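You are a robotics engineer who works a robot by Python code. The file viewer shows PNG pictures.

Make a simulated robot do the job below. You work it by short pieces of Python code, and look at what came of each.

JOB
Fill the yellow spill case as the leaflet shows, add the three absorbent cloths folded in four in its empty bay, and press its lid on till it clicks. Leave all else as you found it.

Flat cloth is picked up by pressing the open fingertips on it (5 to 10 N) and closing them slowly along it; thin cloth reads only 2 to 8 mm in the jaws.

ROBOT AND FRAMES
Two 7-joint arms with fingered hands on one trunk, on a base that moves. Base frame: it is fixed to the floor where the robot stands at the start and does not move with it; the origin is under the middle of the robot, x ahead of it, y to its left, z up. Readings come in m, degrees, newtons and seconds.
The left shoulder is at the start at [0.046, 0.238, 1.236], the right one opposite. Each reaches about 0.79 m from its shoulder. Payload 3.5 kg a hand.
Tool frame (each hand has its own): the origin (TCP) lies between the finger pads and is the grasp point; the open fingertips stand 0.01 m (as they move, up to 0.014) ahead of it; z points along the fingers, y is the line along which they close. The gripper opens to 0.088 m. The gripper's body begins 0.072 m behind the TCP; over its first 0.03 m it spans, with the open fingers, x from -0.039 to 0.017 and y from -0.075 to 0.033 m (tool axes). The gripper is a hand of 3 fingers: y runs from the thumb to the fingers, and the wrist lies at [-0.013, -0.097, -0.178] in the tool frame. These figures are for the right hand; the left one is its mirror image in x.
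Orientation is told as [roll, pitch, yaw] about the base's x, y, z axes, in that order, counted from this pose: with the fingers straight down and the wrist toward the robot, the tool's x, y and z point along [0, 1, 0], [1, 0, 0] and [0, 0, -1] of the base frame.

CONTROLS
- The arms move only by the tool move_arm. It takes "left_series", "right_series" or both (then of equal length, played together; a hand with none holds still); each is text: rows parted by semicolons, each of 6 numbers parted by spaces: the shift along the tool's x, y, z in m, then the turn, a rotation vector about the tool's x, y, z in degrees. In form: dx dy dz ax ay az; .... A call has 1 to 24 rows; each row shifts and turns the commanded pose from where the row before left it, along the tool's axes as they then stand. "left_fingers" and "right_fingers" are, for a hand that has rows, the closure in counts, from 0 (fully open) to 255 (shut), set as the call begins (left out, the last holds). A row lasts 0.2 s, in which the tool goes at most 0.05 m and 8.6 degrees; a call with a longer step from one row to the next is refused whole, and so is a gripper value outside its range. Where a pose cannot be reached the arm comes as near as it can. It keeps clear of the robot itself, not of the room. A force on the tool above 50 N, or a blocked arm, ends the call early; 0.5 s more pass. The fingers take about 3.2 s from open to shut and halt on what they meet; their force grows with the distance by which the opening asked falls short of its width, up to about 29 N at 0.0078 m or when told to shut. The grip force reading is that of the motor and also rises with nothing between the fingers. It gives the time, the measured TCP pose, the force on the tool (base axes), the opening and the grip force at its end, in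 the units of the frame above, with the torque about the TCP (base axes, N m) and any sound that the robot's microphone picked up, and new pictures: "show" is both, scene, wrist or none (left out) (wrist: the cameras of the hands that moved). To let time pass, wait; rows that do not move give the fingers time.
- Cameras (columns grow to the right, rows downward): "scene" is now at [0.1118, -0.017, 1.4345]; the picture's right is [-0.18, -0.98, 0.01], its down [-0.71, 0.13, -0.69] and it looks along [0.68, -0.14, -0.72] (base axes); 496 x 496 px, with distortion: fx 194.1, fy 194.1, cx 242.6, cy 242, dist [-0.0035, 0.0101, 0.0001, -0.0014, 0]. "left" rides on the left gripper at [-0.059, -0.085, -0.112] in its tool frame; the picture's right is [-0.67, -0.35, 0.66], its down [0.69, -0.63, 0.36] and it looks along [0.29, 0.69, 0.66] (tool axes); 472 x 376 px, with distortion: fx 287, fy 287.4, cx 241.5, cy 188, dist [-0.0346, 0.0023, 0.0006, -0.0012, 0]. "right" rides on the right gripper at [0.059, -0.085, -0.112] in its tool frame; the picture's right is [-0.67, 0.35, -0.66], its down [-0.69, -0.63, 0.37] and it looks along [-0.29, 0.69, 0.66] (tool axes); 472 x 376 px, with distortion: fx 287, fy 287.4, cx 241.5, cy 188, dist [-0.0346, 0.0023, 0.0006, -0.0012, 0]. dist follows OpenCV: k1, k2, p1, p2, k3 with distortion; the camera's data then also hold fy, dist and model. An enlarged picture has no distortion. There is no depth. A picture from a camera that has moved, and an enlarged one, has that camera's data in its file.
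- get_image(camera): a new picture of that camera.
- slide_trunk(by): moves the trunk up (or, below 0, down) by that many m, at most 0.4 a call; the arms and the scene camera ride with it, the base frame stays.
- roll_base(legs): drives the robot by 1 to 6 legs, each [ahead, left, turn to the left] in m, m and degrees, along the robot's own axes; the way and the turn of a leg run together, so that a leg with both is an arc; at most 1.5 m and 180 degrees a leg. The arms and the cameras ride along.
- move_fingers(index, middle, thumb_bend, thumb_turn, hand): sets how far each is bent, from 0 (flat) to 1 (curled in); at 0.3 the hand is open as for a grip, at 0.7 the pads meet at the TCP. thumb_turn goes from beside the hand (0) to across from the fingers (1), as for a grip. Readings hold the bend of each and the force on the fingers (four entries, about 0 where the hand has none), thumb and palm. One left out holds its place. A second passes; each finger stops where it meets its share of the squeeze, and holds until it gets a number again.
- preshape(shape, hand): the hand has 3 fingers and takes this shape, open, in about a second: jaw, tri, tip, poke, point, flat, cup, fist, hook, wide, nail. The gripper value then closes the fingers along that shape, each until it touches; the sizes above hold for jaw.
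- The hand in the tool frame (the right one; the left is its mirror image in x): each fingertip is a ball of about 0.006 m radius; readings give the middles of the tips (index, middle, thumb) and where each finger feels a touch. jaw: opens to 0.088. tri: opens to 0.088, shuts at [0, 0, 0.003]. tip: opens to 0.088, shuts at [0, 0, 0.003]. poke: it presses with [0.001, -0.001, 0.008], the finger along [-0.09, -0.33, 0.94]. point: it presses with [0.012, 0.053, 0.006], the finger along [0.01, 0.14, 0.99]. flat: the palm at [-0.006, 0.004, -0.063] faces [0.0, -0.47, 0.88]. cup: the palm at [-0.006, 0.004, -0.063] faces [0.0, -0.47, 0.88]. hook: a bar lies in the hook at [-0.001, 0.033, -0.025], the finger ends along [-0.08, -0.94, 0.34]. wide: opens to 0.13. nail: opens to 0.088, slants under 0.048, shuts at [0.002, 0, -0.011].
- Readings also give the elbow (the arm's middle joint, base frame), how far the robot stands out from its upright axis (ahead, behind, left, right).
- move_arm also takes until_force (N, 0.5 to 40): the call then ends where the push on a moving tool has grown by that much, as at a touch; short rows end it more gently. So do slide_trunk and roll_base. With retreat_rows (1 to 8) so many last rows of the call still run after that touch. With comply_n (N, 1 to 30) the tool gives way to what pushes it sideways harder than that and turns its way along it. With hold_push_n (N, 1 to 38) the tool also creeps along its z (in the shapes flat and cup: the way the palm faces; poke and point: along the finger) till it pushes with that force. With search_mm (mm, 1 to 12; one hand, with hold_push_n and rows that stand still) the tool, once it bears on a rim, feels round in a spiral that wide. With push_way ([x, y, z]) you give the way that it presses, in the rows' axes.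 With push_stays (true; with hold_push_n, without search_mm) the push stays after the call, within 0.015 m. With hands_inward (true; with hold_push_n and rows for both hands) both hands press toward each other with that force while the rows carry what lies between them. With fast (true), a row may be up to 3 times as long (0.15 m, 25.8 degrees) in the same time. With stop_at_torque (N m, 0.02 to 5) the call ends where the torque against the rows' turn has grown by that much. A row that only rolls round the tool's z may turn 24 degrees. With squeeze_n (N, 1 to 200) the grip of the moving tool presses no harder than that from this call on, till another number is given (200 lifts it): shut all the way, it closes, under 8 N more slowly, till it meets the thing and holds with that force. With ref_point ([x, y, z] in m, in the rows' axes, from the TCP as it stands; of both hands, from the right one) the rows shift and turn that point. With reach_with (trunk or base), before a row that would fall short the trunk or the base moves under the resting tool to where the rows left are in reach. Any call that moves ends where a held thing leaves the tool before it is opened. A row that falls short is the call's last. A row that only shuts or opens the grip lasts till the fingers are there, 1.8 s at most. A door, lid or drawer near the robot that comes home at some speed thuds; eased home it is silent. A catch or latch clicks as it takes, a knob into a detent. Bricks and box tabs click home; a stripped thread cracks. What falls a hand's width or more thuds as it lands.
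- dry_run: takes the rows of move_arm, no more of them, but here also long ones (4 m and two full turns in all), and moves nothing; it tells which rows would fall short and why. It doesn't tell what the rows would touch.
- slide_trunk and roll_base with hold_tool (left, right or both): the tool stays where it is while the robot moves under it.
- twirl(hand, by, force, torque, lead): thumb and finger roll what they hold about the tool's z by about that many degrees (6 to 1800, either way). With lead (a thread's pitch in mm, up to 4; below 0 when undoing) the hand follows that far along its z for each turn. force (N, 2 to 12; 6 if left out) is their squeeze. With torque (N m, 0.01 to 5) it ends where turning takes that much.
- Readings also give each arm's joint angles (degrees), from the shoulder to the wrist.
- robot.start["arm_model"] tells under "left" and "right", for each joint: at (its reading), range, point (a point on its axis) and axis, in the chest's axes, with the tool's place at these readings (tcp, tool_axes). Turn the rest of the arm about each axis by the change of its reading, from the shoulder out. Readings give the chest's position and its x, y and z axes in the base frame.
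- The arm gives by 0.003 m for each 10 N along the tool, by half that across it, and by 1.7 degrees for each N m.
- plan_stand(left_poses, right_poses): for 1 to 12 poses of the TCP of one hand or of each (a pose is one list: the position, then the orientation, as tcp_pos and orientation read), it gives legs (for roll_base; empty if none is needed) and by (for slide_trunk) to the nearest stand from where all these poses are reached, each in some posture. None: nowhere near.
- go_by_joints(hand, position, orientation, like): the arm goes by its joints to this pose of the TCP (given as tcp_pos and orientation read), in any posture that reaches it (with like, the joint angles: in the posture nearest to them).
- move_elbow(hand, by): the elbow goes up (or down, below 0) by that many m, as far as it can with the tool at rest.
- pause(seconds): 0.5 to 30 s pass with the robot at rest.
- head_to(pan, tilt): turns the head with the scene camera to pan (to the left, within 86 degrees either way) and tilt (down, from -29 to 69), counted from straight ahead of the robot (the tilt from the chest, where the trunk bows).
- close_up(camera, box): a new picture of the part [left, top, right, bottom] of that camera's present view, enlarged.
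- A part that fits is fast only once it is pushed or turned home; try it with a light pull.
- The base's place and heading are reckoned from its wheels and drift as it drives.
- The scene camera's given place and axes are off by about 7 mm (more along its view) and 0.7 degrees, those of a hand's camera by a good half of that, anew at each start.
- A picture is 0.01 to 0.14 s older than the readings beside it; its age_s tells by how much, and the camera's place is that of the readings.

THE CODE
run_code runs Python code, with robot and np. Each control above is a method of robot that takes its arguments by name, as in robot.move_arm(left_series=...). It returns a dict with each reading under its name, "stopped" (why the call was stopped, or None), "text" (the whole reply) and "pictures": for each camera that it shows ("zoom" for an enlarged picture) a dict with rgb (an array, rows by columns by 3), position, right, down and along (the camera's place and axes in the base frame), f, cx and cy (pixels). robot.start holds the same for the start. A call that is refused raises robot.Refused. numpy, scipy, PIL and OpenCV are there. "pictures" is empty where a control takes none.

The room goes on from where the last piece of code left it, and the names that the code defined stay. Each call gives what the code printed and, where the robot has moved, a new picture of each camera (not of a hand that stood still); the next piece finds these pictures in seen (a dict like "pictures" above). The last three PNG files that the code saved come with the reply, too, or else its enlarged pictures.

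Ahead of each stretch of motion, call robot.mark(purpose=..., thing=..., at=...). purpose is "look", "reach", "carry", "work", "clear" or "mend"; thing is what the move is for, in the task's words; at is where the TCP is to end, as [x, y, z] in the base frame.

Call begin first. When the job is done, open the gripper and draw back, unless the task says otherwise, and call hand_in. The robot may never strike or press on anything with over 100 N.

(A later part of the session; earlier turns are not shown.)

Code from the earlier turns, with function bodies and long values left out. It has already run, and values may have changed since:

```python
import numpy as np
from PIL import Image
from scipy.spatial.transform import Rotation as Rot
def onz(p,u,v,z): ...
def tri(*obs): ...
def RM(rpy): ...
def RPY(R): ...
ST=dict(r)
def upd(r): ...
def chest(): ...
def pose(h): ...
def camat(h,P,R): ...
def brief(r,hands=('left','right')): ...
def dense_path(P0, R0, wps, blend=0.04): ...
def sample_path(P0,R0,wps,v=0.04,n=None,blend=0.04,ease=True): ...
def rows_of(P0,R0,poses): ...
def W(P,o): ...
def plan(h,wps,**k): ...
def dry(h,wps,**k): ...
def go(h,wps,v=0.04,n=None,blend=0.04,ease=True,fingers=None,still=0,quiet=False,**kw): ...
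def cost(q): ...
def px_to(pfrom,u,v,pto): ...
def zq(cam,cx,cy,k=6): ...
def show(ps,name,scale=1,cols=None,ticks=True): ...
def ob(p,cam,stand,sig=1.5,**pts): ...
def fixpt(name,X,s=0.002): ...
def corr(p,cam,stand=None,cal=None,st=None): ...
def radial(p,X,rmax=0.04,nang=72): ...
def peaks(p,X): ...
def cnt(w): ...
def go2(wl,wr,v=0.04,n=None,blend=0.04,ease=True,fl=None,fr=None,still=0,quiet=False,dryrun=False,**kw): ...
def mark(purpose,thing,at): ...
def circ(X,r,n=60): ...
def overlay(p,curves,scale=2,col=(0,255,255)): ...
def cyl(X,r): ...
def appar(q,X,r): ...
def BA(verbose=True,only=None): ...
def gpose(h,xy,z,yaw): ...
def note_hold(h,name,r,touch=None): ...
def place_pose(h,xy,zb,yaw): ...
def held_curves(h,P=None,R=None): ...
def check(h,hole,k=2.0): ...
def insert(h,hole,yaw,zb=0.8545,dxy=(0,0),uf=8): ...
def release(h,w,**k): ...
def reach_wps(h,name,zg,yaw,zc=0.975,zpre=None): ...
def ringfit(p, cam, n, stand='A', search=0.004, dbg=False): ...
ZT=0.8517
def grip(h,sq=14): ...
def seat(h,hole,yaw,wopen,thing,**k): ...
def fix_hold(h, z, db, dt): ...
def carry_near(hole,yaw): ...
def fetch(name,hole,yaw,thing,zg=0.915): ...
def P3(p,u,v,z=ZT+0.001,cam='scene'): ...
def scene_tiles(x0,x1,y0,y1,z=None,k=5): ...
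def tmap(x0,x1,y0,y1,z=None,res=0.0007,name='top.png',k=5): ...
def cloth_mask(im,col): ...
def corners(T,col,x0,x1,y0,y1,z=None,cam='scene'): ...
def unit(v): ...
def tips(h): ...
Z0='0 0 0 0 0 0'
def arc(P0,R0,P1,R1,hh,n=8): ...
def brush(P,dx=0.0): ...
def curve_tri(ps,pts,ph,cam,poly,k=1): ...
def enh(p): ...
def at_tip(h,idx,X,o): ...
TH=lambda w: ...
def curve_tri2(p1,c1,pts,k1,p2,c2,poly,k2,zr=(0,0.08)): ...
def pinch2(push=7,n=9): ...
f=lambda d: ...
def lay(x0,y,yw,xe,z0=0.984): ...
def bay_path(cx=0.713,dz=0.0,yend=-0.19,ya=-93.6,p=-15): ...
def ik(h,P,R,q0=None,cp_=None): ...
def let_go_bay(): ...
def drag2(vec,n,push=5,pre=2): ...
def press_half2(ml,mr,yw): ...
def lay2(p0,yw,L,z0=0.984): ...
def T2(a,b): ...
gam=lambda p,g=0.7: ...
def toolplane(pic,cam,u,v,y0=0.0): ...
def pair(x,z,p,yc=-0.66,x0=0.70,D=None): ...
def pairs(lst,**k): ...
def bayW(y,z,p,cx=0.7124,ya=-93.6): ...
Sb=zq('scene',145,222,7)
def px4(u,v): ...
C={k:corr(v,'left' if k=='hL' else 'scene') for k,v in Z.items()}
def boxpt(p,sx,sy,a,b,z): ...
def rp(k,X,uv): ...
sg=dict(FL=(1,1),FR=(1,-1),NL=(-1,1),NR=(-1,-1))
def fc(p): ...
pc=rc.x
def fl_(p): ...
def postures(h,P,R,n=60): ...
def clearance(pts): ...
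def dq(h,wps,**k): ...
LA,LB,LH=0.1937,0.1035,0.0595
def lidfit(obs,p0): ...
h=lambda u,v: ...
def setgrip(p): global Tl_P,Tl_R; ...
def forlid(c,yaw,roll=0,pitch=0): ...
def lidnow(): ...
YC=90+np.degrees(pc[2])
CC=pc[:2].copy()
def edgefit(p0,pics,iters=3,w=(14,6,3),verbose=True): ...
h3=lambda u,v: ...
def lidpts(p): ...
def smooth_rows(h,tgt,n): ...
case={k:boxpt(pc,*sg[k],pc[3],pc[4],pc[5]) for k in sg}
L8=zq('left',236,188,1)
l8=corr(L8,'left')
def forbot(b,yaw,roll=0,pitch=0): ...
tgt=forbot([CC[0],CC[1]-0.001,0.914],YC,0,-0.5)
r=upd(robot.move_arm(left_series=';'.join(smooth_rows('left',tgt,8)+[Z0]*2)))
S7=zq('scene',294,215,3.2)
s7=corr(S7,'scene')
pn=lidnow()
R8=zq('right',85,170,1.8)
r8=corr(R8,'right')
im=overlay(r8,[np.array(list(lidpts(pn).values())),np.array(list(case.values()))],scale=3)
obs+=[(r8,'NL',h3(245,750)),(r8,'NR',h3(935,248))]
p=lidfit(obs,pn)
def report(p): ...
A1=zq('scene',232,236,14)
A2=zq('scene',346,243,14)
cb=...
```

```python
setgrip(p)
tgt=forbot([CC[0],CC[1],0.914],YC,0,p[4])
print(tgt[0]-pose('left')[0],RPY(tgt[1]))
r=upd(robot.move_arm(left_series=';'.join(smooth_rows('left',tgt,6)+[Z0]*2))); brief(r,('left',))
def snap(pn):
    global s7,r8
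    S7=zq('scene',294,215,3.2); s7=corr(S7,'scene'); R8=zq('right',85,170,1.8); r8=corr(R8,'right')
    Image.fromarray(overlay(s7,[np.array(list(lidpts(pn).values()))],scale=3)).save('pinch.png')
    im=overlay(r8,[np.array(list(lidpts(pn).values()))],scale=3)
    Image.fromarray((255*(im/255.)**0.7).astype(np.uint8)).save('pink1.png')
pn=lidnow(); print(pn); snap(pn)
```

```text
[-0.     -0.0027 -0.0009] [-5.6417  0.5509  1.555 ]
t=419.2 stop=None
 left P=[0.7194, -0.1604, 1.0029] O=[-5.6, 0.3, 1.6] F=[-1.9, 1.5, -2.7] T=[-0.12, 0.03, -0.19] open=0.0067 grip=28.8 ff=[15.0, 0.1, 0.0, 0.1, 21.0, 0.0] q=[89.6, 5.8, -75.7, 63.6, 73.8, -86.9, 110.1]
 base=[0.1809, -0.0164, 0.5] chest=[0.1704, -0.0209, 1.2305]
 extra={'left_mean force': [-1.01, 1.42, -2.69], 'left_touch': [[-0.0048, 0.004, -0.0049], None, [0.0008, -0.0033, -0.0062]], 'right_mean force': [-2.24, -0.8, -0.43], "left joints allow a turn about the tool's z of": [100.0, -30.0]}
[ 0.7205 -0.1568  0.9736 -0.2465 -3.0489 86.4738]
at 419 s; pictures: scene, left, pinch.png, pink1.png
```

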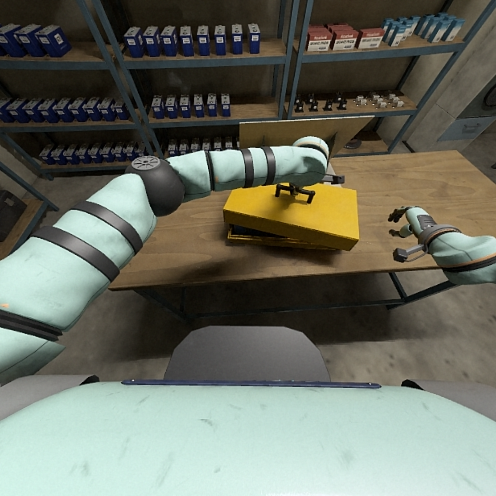

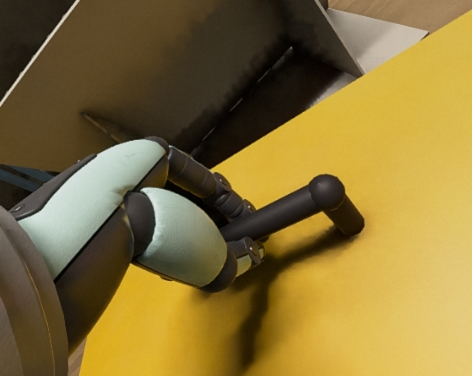

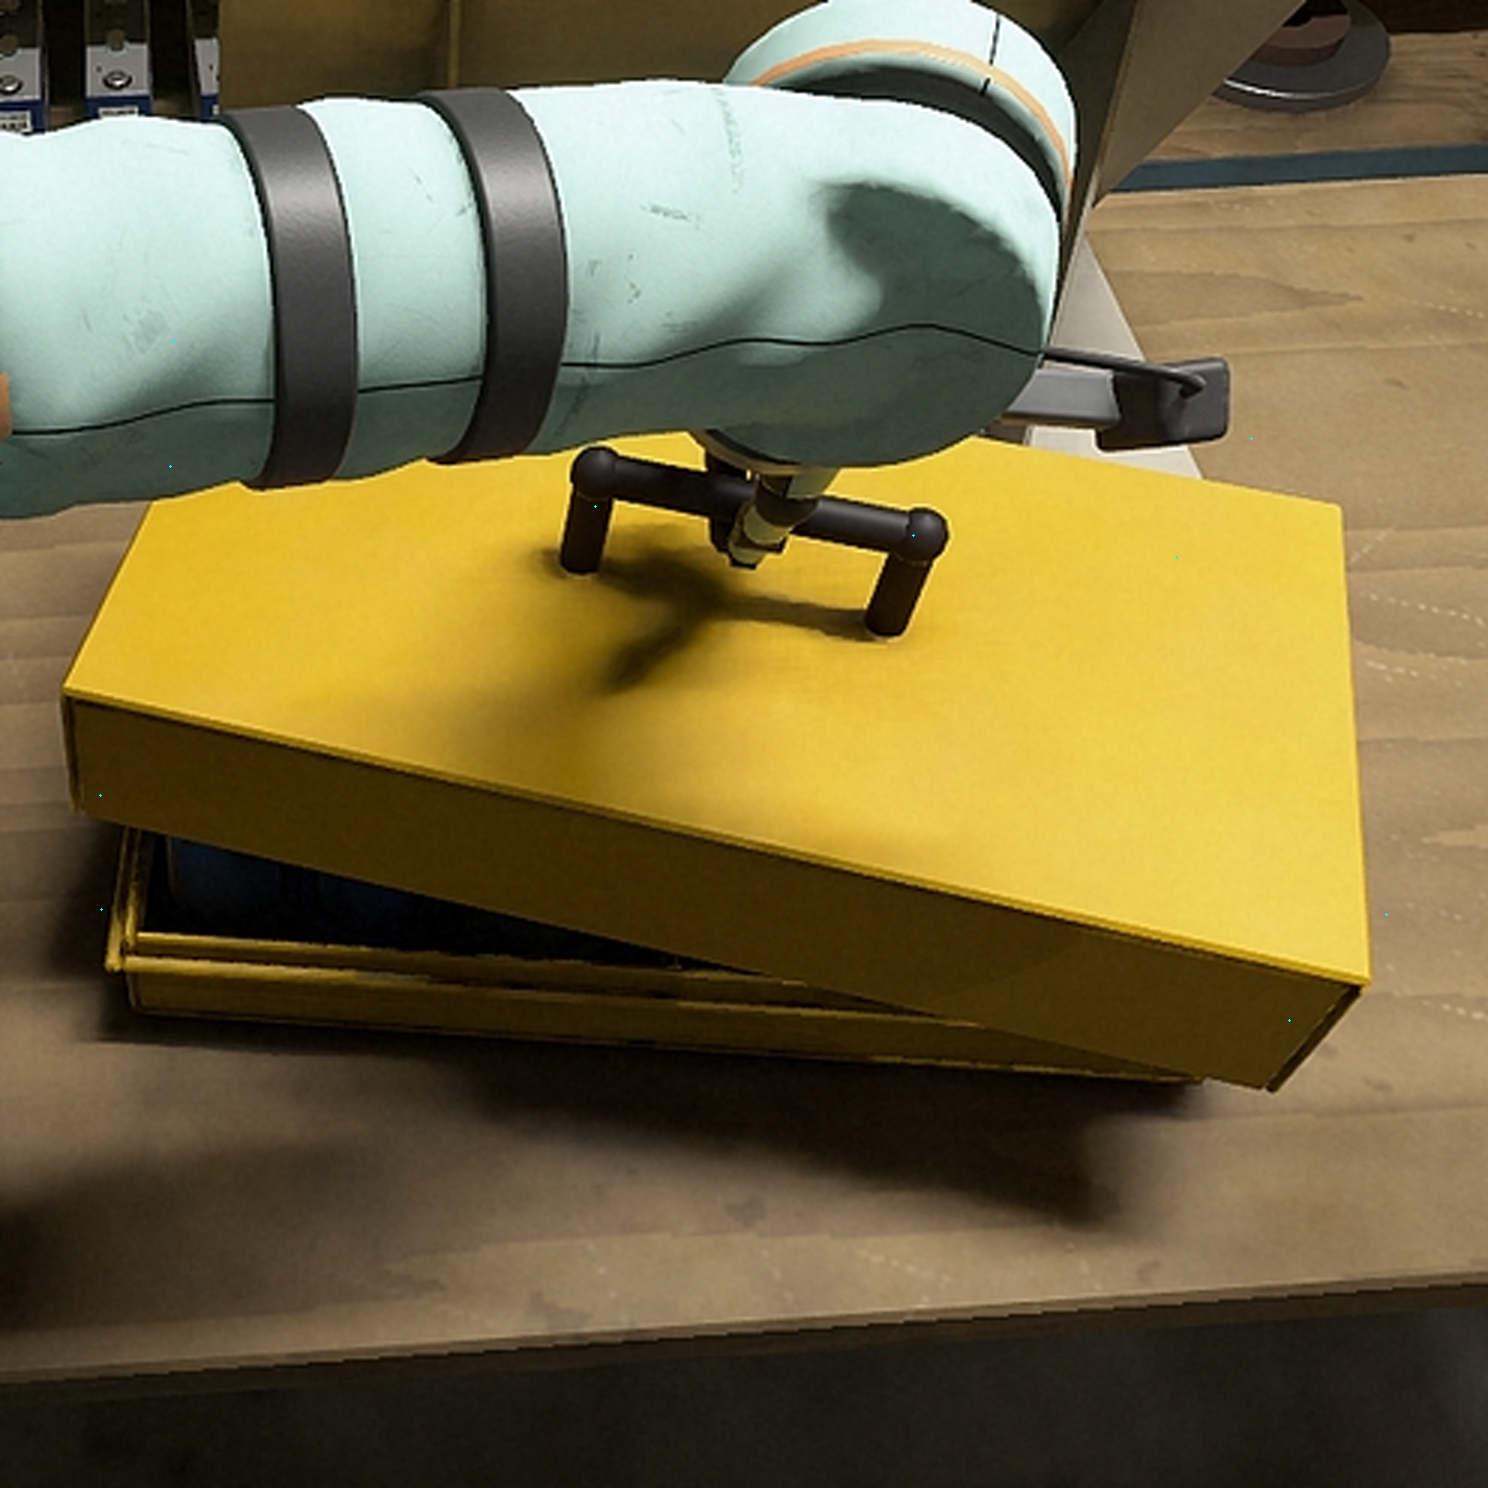

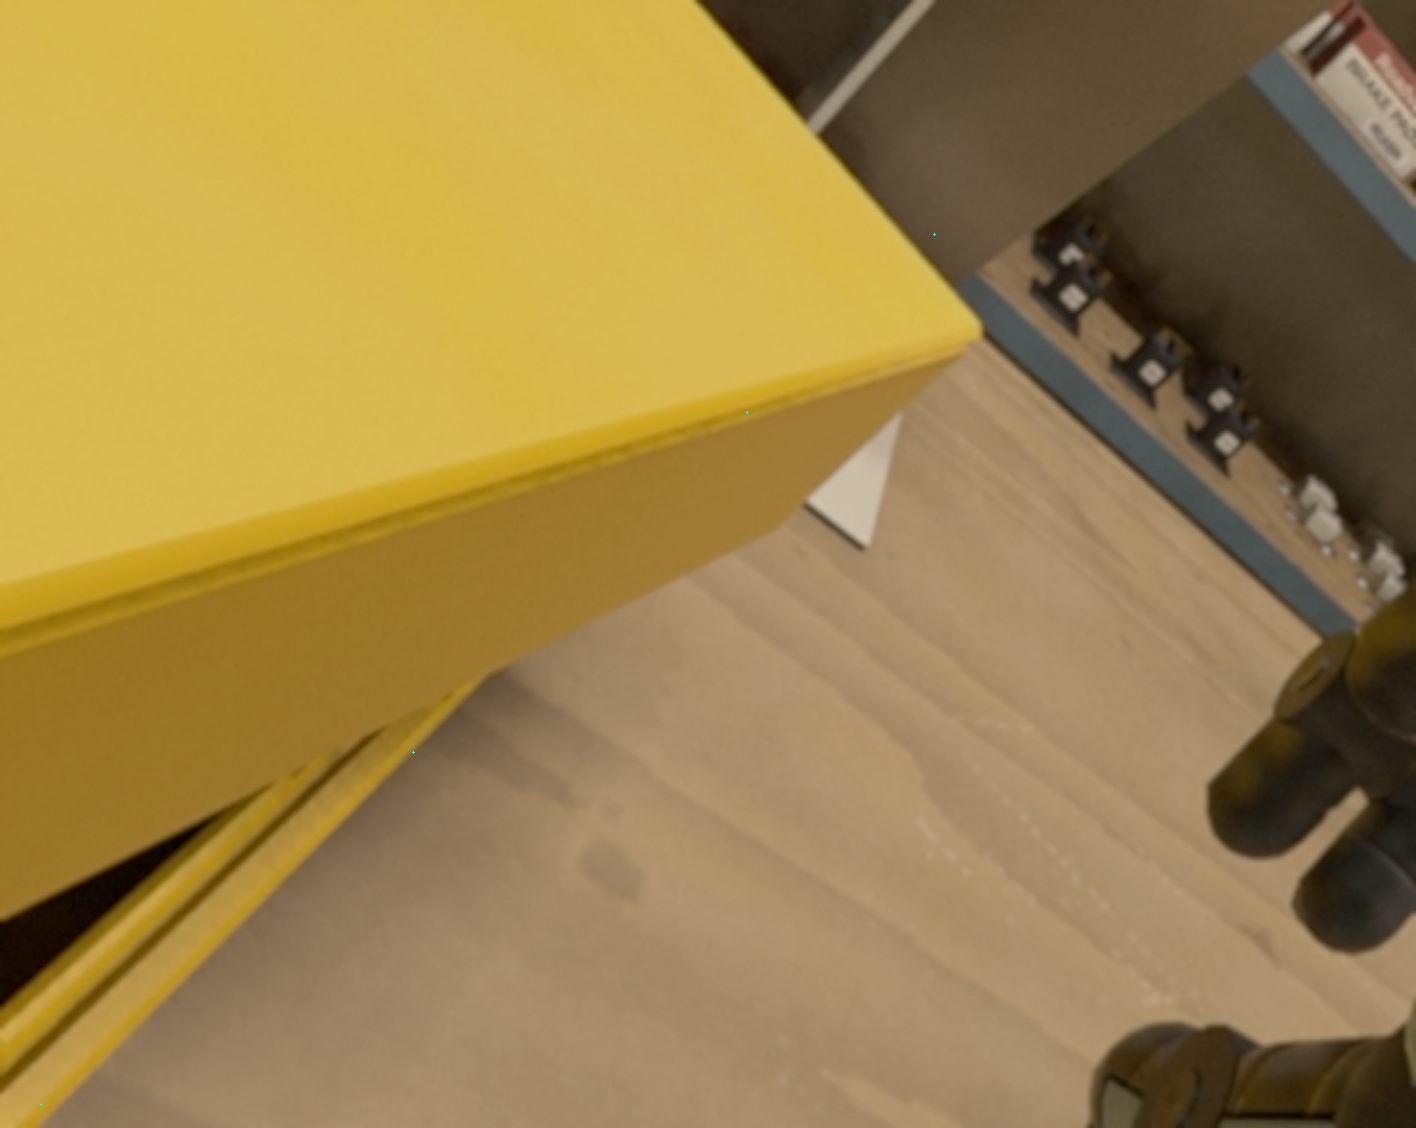

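```python
obs=[(s7,k,h3(*uv)) for k,uv in dict(FL=(65,685),NL=(1366,977),NR=(1338,505),bFL=(77,812),bNL=(1273,1091),hn=(923,535),hf=(595,472)).items()]
obs+=[(r8,'NR',h3(980,324))]
p=lidfit(obs,pn); report(p)
P,R=pose('left'); print((tips('left')-P)@R); X=lidpts(p); print((X['hn']-P)@R,(X['hf']-P)@R)
print({k:v for k,v in ST.items() if k.startswith('left')})
show([gam(zq('left',255,235,3),0.5),gam(zq('scene',295,192,16),0.5)],'pinch.png',scale=2)
show([gam(zq('scene',250,230,8),0.45)],'pink1.png',scale=2)
```

```text
lid [ 0.7207 -0.158   0.9784] [ 2.91 -0.68 75.12] res mm [ 0.4  0.   0.2 -0.3 -0.6 -0.1 -1.1 -0.2 -0.   0.4 -1.2  0.4  1.1  0.3  1.3  0.3]
  near-left  dx 37.8 dy 13.5 z 0.9266
  far-left   dx 33.5 dy -27.3 z 0.9160
  near-right dx -38.5 dy 21.1 z 0.9219
  far-right  dx -42.8 dy -19.7 z 0.9113
[[-0.0048  0.0025  0.001 ]
 [ 0.0065  0.0037 -0.0002]
 [ 0.0021 -0.0043 -0.    ]]
[-0.0473 -0.0113 -0.0062] [ 0.048   0.0171 -0.0169]
{'left_tcp_pos': [0.7194, -0.1604, 1.0029], 'left_orientation': [-5.6, 0.3, 1.6], 'left_ft_force': [-1.9, 1.5, -2.7], 'left_wrist_torque': [-0.12, 0.03, -0.19], 'left_opening': 0.0067, 'left_grip_force': 28.8, 'left_shape': 'jaw', 'left_bend': [0.72, 0.72, 0.67, 1.0], 'left_finger forces': [15.0, 0.1, 0.0, 0.1, 21.0, 0.0], 'left_fingertips': [[-0.0048, 0.0025, 0.001], [0.0065, 0.0037, -0.0002], [0.0021, -0.0043, 0.0]], 'left_joint angles': [89.6, 5.8, -75.7, 63.6, 73.8, -86.9, 110.1], 'left_elbow': [0.514, 0.135, 1.209], "left joints allow a turn about the tool's z of": [100.0, -30.0], 'left_mean force': [-1.01, 1.42, -2.69], 'left_touch': [[-0.0048, 0.004, -0.0049], None, [0.0008, -0.0033, -0.0062]]}
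at 419 s; pictures: pinch.png, pink1.png
```

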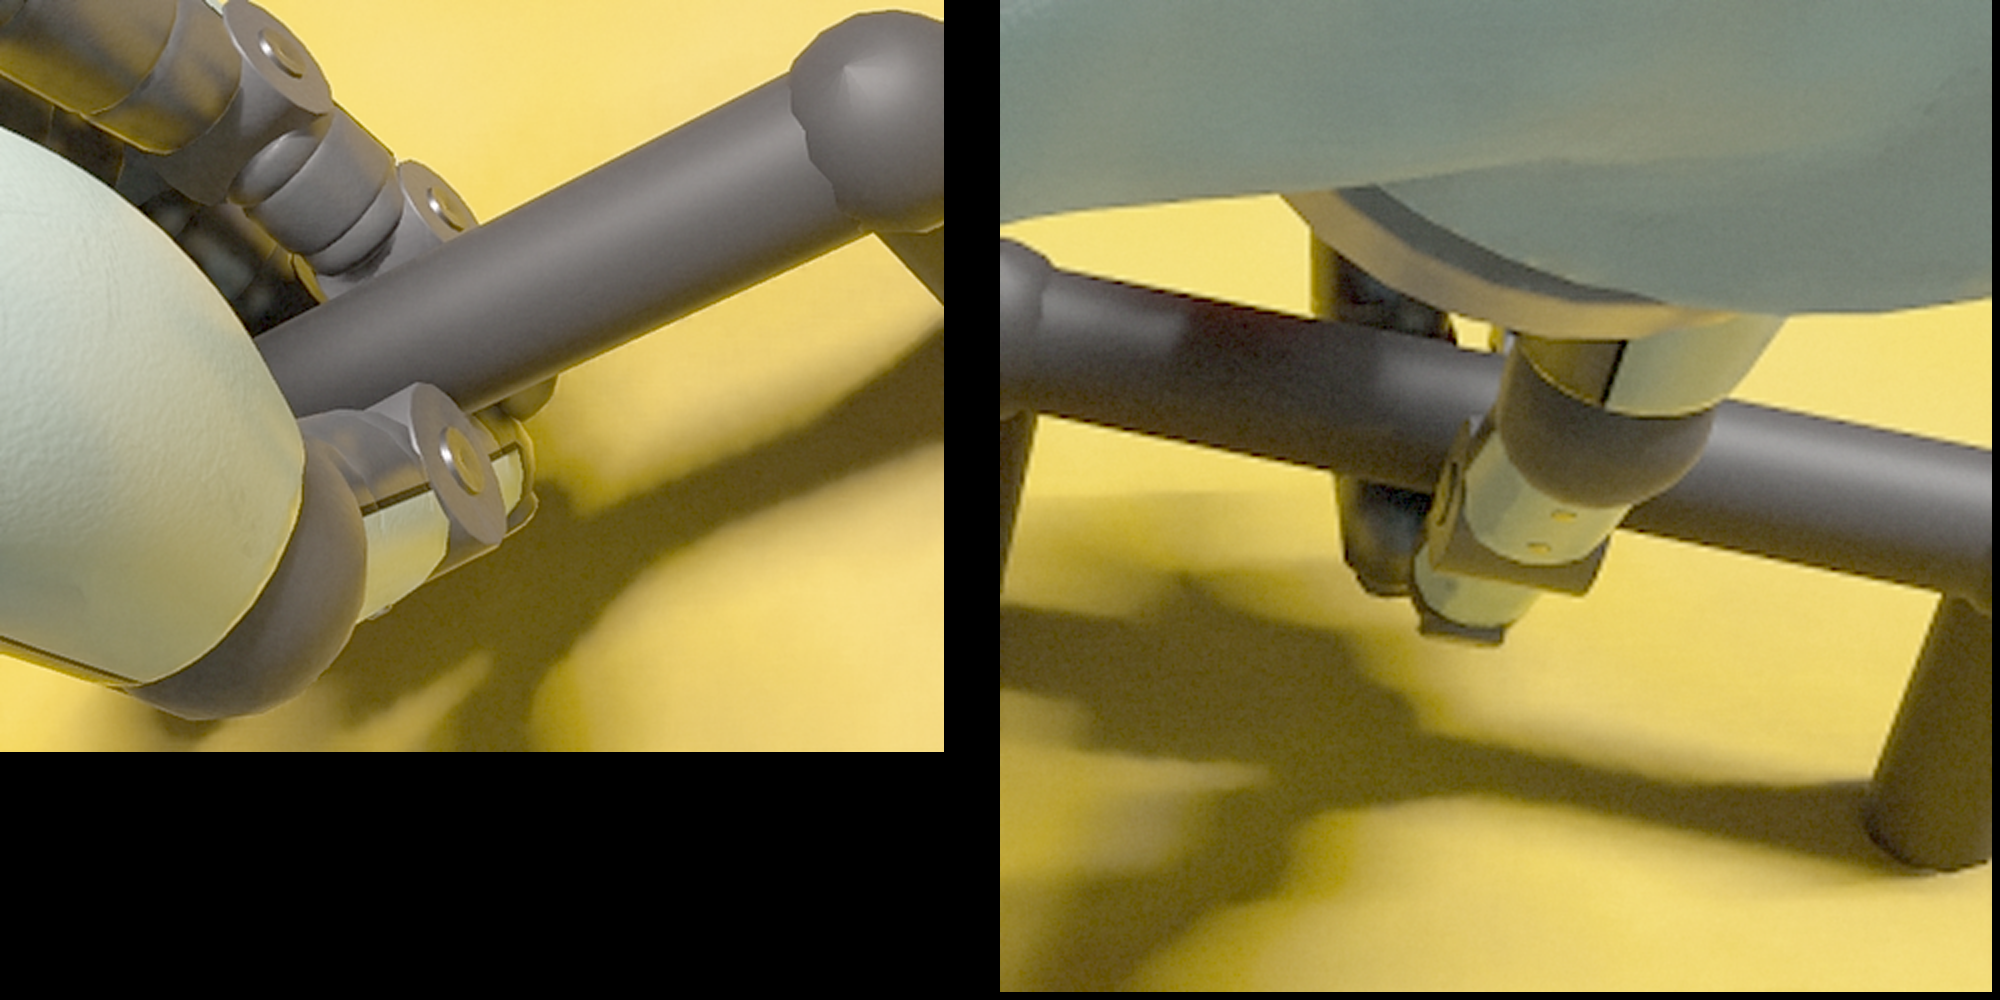

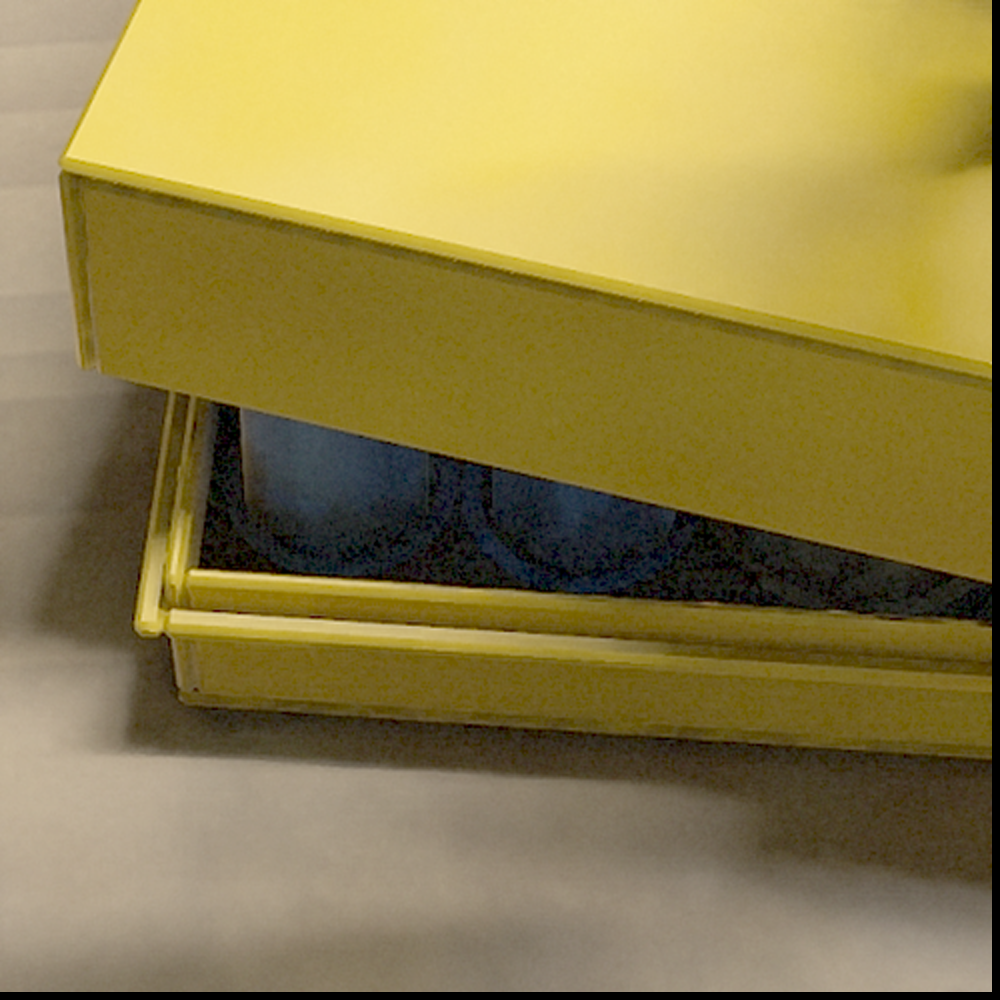

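```python
setgrip(p)
tgt=forbot([CC[0],CC[1],0.917],YC,0,p[4])
print(tgt[0]-pose('left')[0],RPY(tgt[1]))
mark('mend','lid',tgt[0])
r=upd(robot.move_arm(left_series=';'.join(smooth_rows('left',tgt,10)+[Z0]*2))); brief(r,('left',))
pn=lidnow(); print(pn); snap(pn)
```

```text
[-0.0008  0.0035 -0.0019] [-6.4256 -2.4929 12.873 ]
t=422.1 stop=None
 left P=[0.7182, -0.157, 1.0006] O=[-6.3, -2.2, 12.8] F=[-0.8, 0.9, -3.5] T=[-0.08, 0.09, -0.03] open=0.0031 grip=29.0 ff=[18.8, 0.0, 0.0, 0.0, 24.6, 0.0] q=[90.1, 3.3, -77.1, 62.7, 73.6, -95.1, 125.5]
 base=[0.1809, -0.0164, 0.5] chest=[0.1704, -0.021, 1.2305]
 extra={'left_mean force': [-1.37, 1.31, -3.49], 'left_touch': [[-0.0051, 0.0054, -0.0046], None, [0.0, -0.004, -0.0063]], 'right_mean force': [-2.25, -0.79, -0.4], "left joints allow a turn about the tool's z of": [120.0, -20.0]}
[ 0.7201 -0.1544  0.9761  0.3165 -0.7213 86.3444]
at 422 s; pictures: scene, left, pinch.png, pink1.png
```

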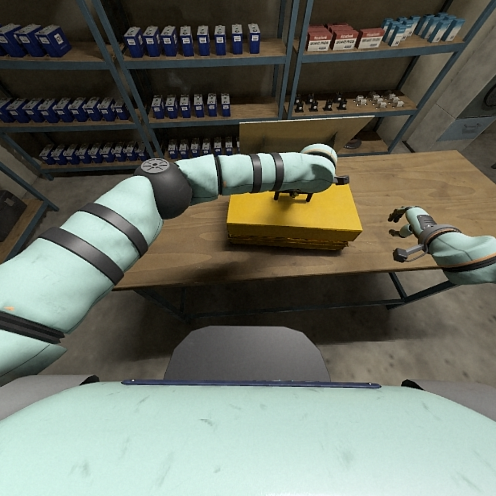

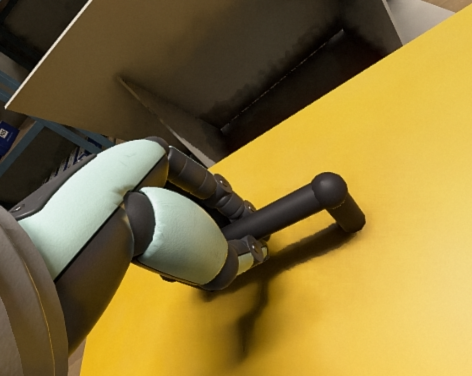

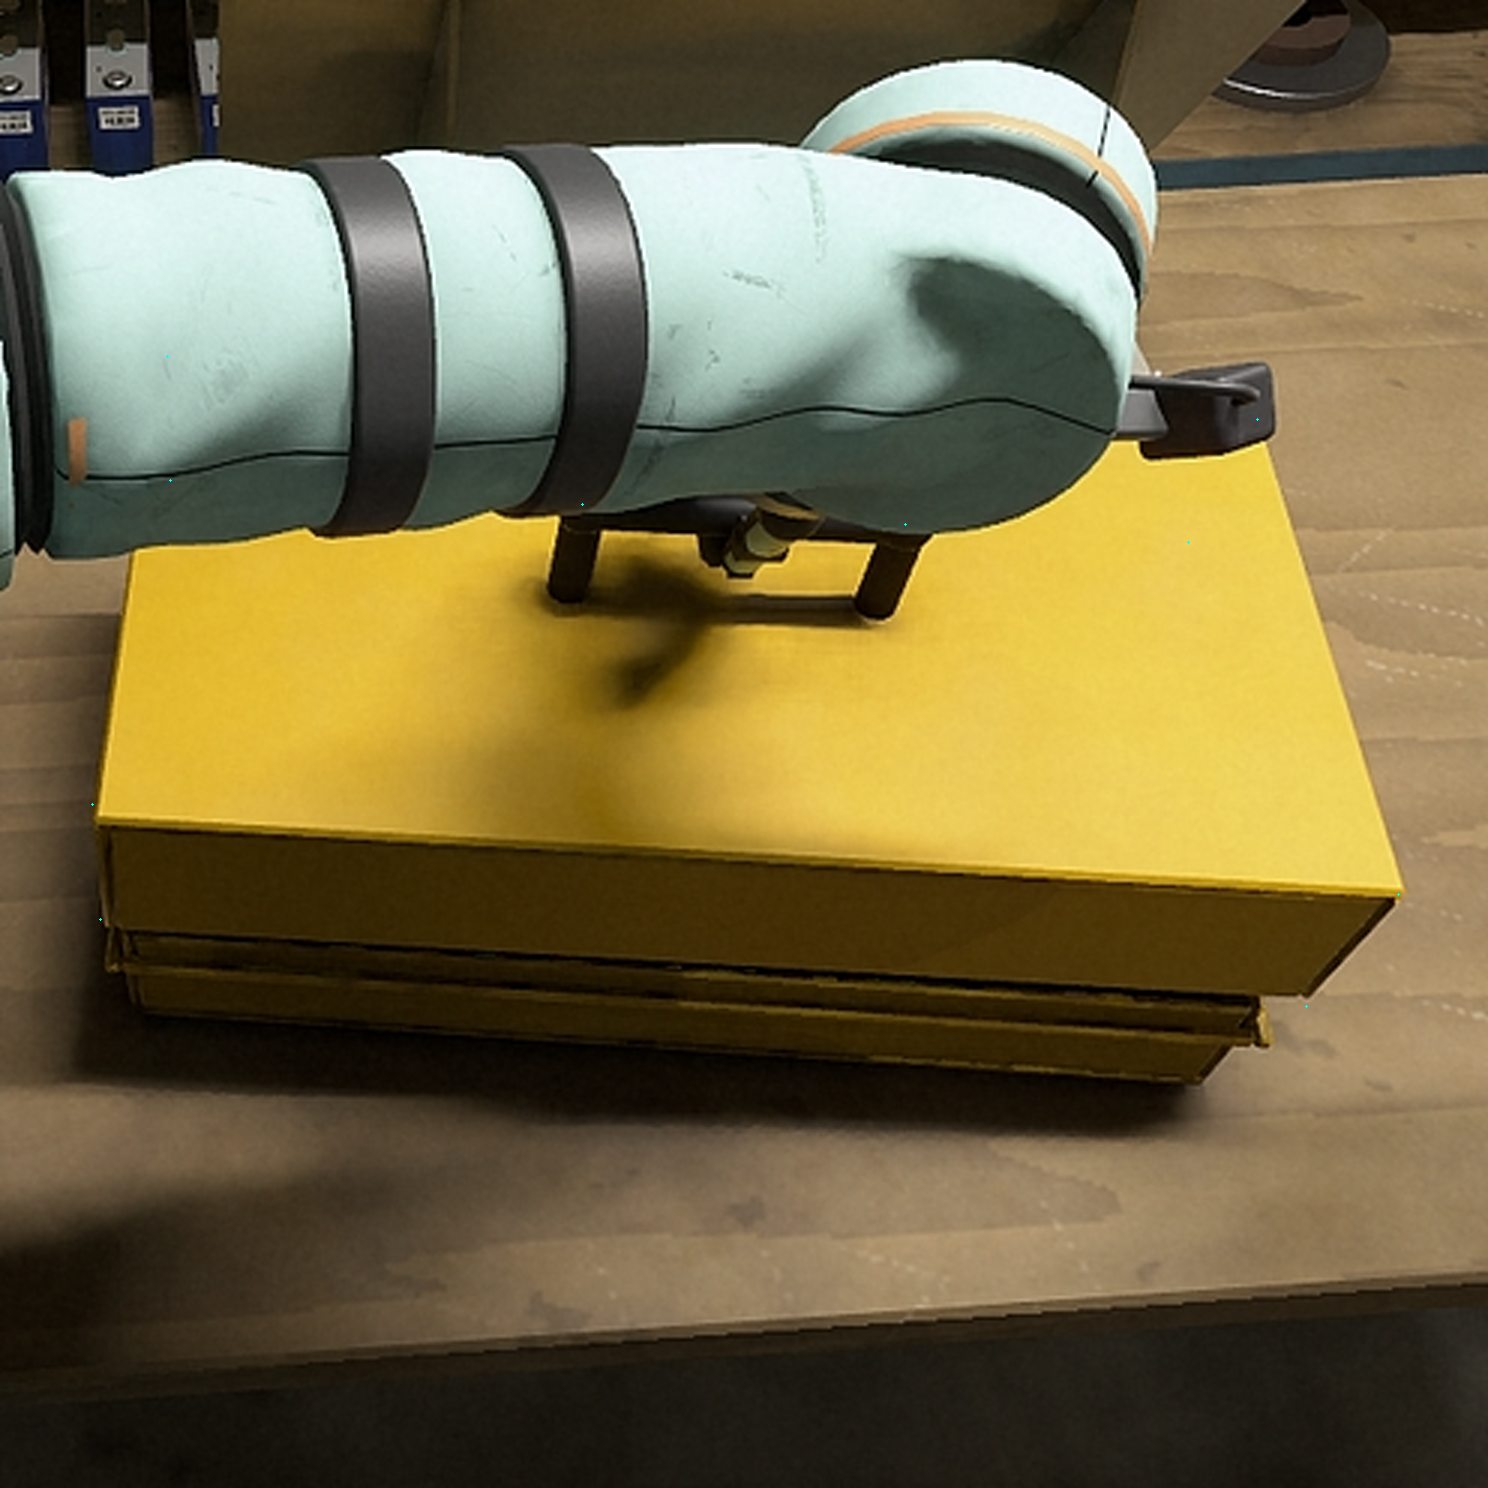

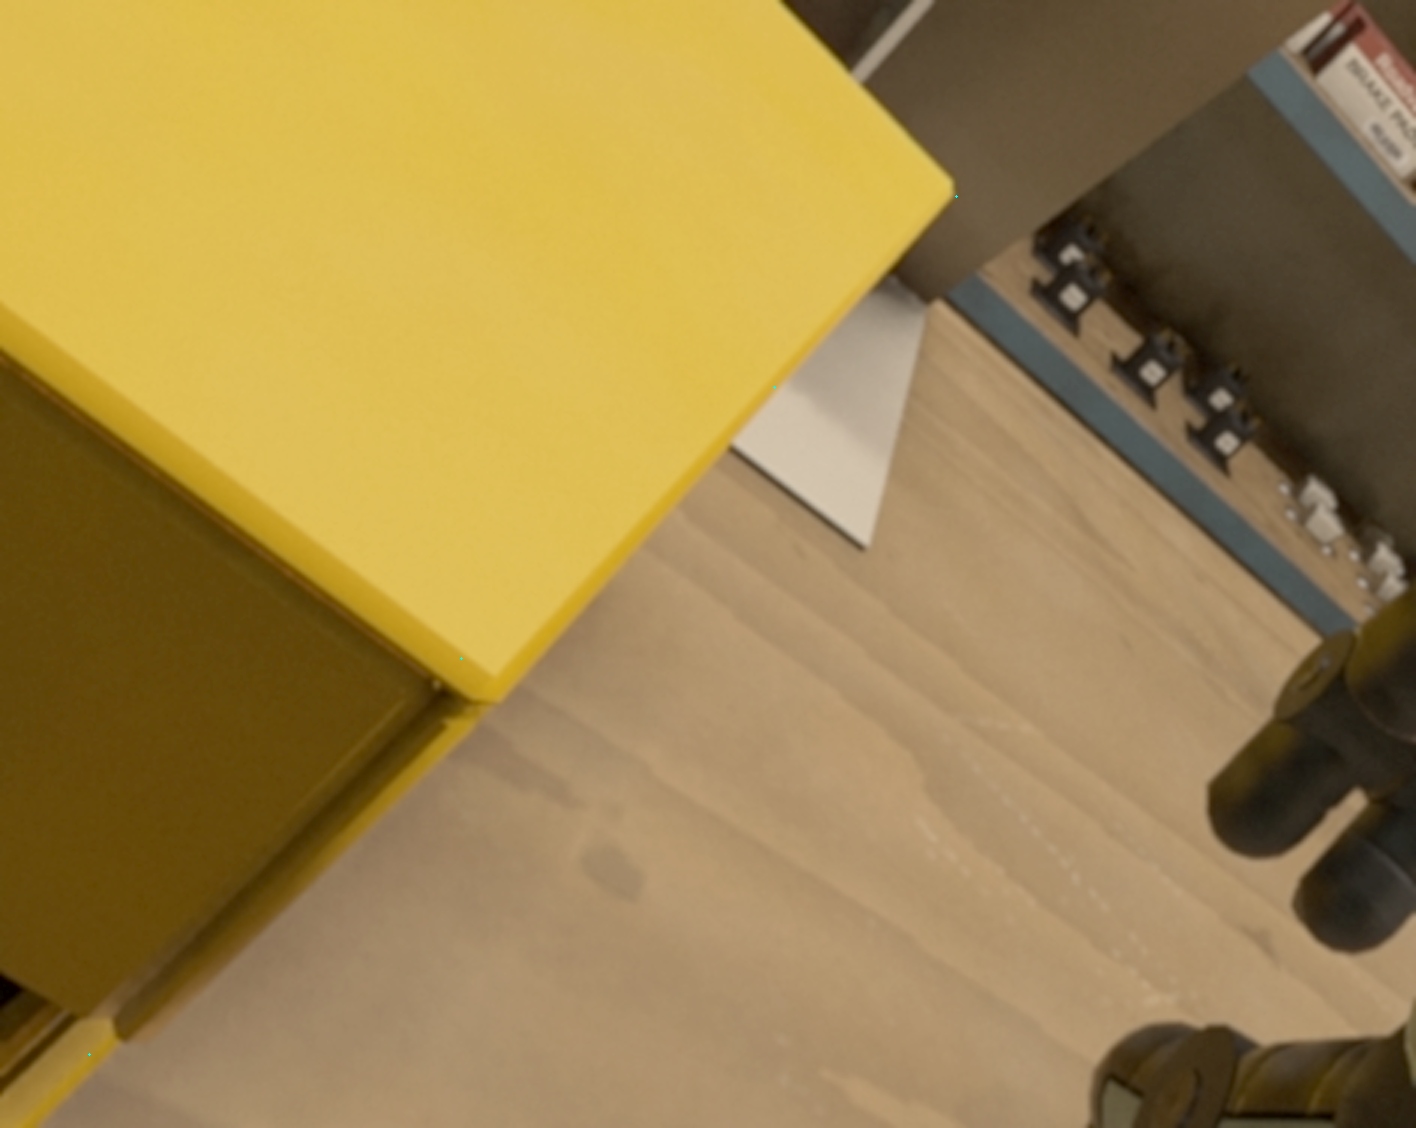

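```python
p_swivel=p.copy()
obs=[(s7,k,h3(*uv)) for k,uv in dict(FL=(98,815),NL=(1400,887),bFL=(107,927),bNL=(1303,996)).items()]
obs+=[(r8,'NL',h3(494,677)),(r8,'NR',h3(953,181)),(r8,'bNL',h3(120,1042))]
p=lidfit(obs,pn); report(p)
sb=corr(Sb,'scene')
print('FL corner',tri((sb,363/2,94/2),(C['cFL'],*px4(444,367))))
for nm,a,b in [('pH left',(346,122),(648,412)),('green left',(232,283),(603,752))]:
    print(nm,tri((sb,a[0]/2,a[1]/2),(C['cFL'],*px4(*b))))
for nm,uv,ring in [('blue left',(108,466),None),('blue mid',(326,492),None),('jar',(609,553),None)]:
    print(nm,[onz(sb,uv[0]/2,uv[1]/2,z).round(4) for z in (0.92,0.93,0.94)])
print('blue ring',[onz(C['cNL'],*px4(750,1172),z).round(4) for z in (0.877,0.88,0.883)])
print({k:np.round(v,4) for k,v in lidpts(p_swivel).items() if k[0]=='b'})
```

```text
lid [ 0.7196 -0.1544  0.9772] [-0.62 -1.42 87.77] res mm [-0.1 -0.2 -0.5  0.7 -0.9 -0.   0.4  0.5 -0.3 -0.2 -0.2 -0.   1.3  0.1]
  near-left  dx -5.0 dy -2.0 z 0.9214
  far-left   dx -5.1 dy 2.9 z 0.9237
  near-right dx 4.2 dy -1.8 z 0.9118
  far-right  dx 4.2 dy 3.1 z 0.9140
FL corner (array([0.826 , 0.0271, 0.9023]), [0.0008, 0.0008])
pH left (array([0.787 , 0.0009, 0.9325]), [0.001, 0.001])
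green left (array([0.7299, 0.0046, 0.9361]), [0.0017, 0.0017])
blue left [array([0.6824, 0.0233, 0.92  ]), array([0.6753, 0.0142, 0.93  ]), array([0.6681, 0.0051, 0.94  ])]
blue mid [array([ 0.6796, -0.0318,  0.92  ]), array([ 0.6725, -0.0398,  0.93  ]), array([ 0.6654, -0.0479,  0.94  ])]
jar [array([ 0.6683, -0.1049,  0.92  ]), array([ 0.6614, -0.1115,  0.93  ]), array([ 0.6545, -0.1181,  0.94  ])]
blue ring [array([0.6746, 0.0083, 0.877 ]), array([0.6724, 0.0082, 0.88  ]), array([0.6702, 0.0081, 0.883 ])]
{'bFL': array([0.6669, 0.0586, 0.9266]), 'bFR': array([0.869 , 0.0051, 0.916 ]), 'bNL': array([ 0.5668, -0.3181,  0.9219]), 'bNR': array([ 0.769 , -0.3716,  0.9113])}
at 422 s; pictures: none, as the robot has not moved
```

```python
setgrip(p)
tgt=forbot([CC[0],CC[1],0.908],YC,0,p[4]+0.5)
print(tgt[0]-pose('left')[0],RPY(tgt[1]))
mark('carry','lid',tgt[0]-[0,0,0.018])
r=upd(robot.move_arm(left_series=';'.join(smooth_rows('left',tgt,6)+[Z0]*1))); brief(r,('left',))
pn=lidnow(); print(pn); snap(pn)
```

```text
[ 0.0012  0.0001 -0.0097] [-6.6215 -1.4691 11.4671]
t=423.5 stop=None
 left P=[0.7192, -0.1572, 0.9915] O=[-7.0, -1.8, 11.6] F=[-0.8, 0.0, -2.3] T=[-0.01, 0.15, -0.03] open=0.0031 grip=28.8 ff=[18.9, 0.0, 0.0, 0.0, 24.4, 0.0] q=[89.0, 3.6, -77.4, 62.8, 71.9, -92.4, 123.9]
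 base=[0.1809, -0.0164, 0.5] chest=[0.1704, -0.0209, 1.2305]
 extra={'left_touch': [[-0.0046, 0.0062, -0.0048], None, [0.0008, -0.003, -0.0061]], "left joints allow a turn about the tool's z of": [110.0, -30.0]}
[ 0.7205 -0.155   0.9681 -0.4179 -0.6452 86.5439]
at 424 s; pictures: scene, left, pinch.png, pink1.png
```

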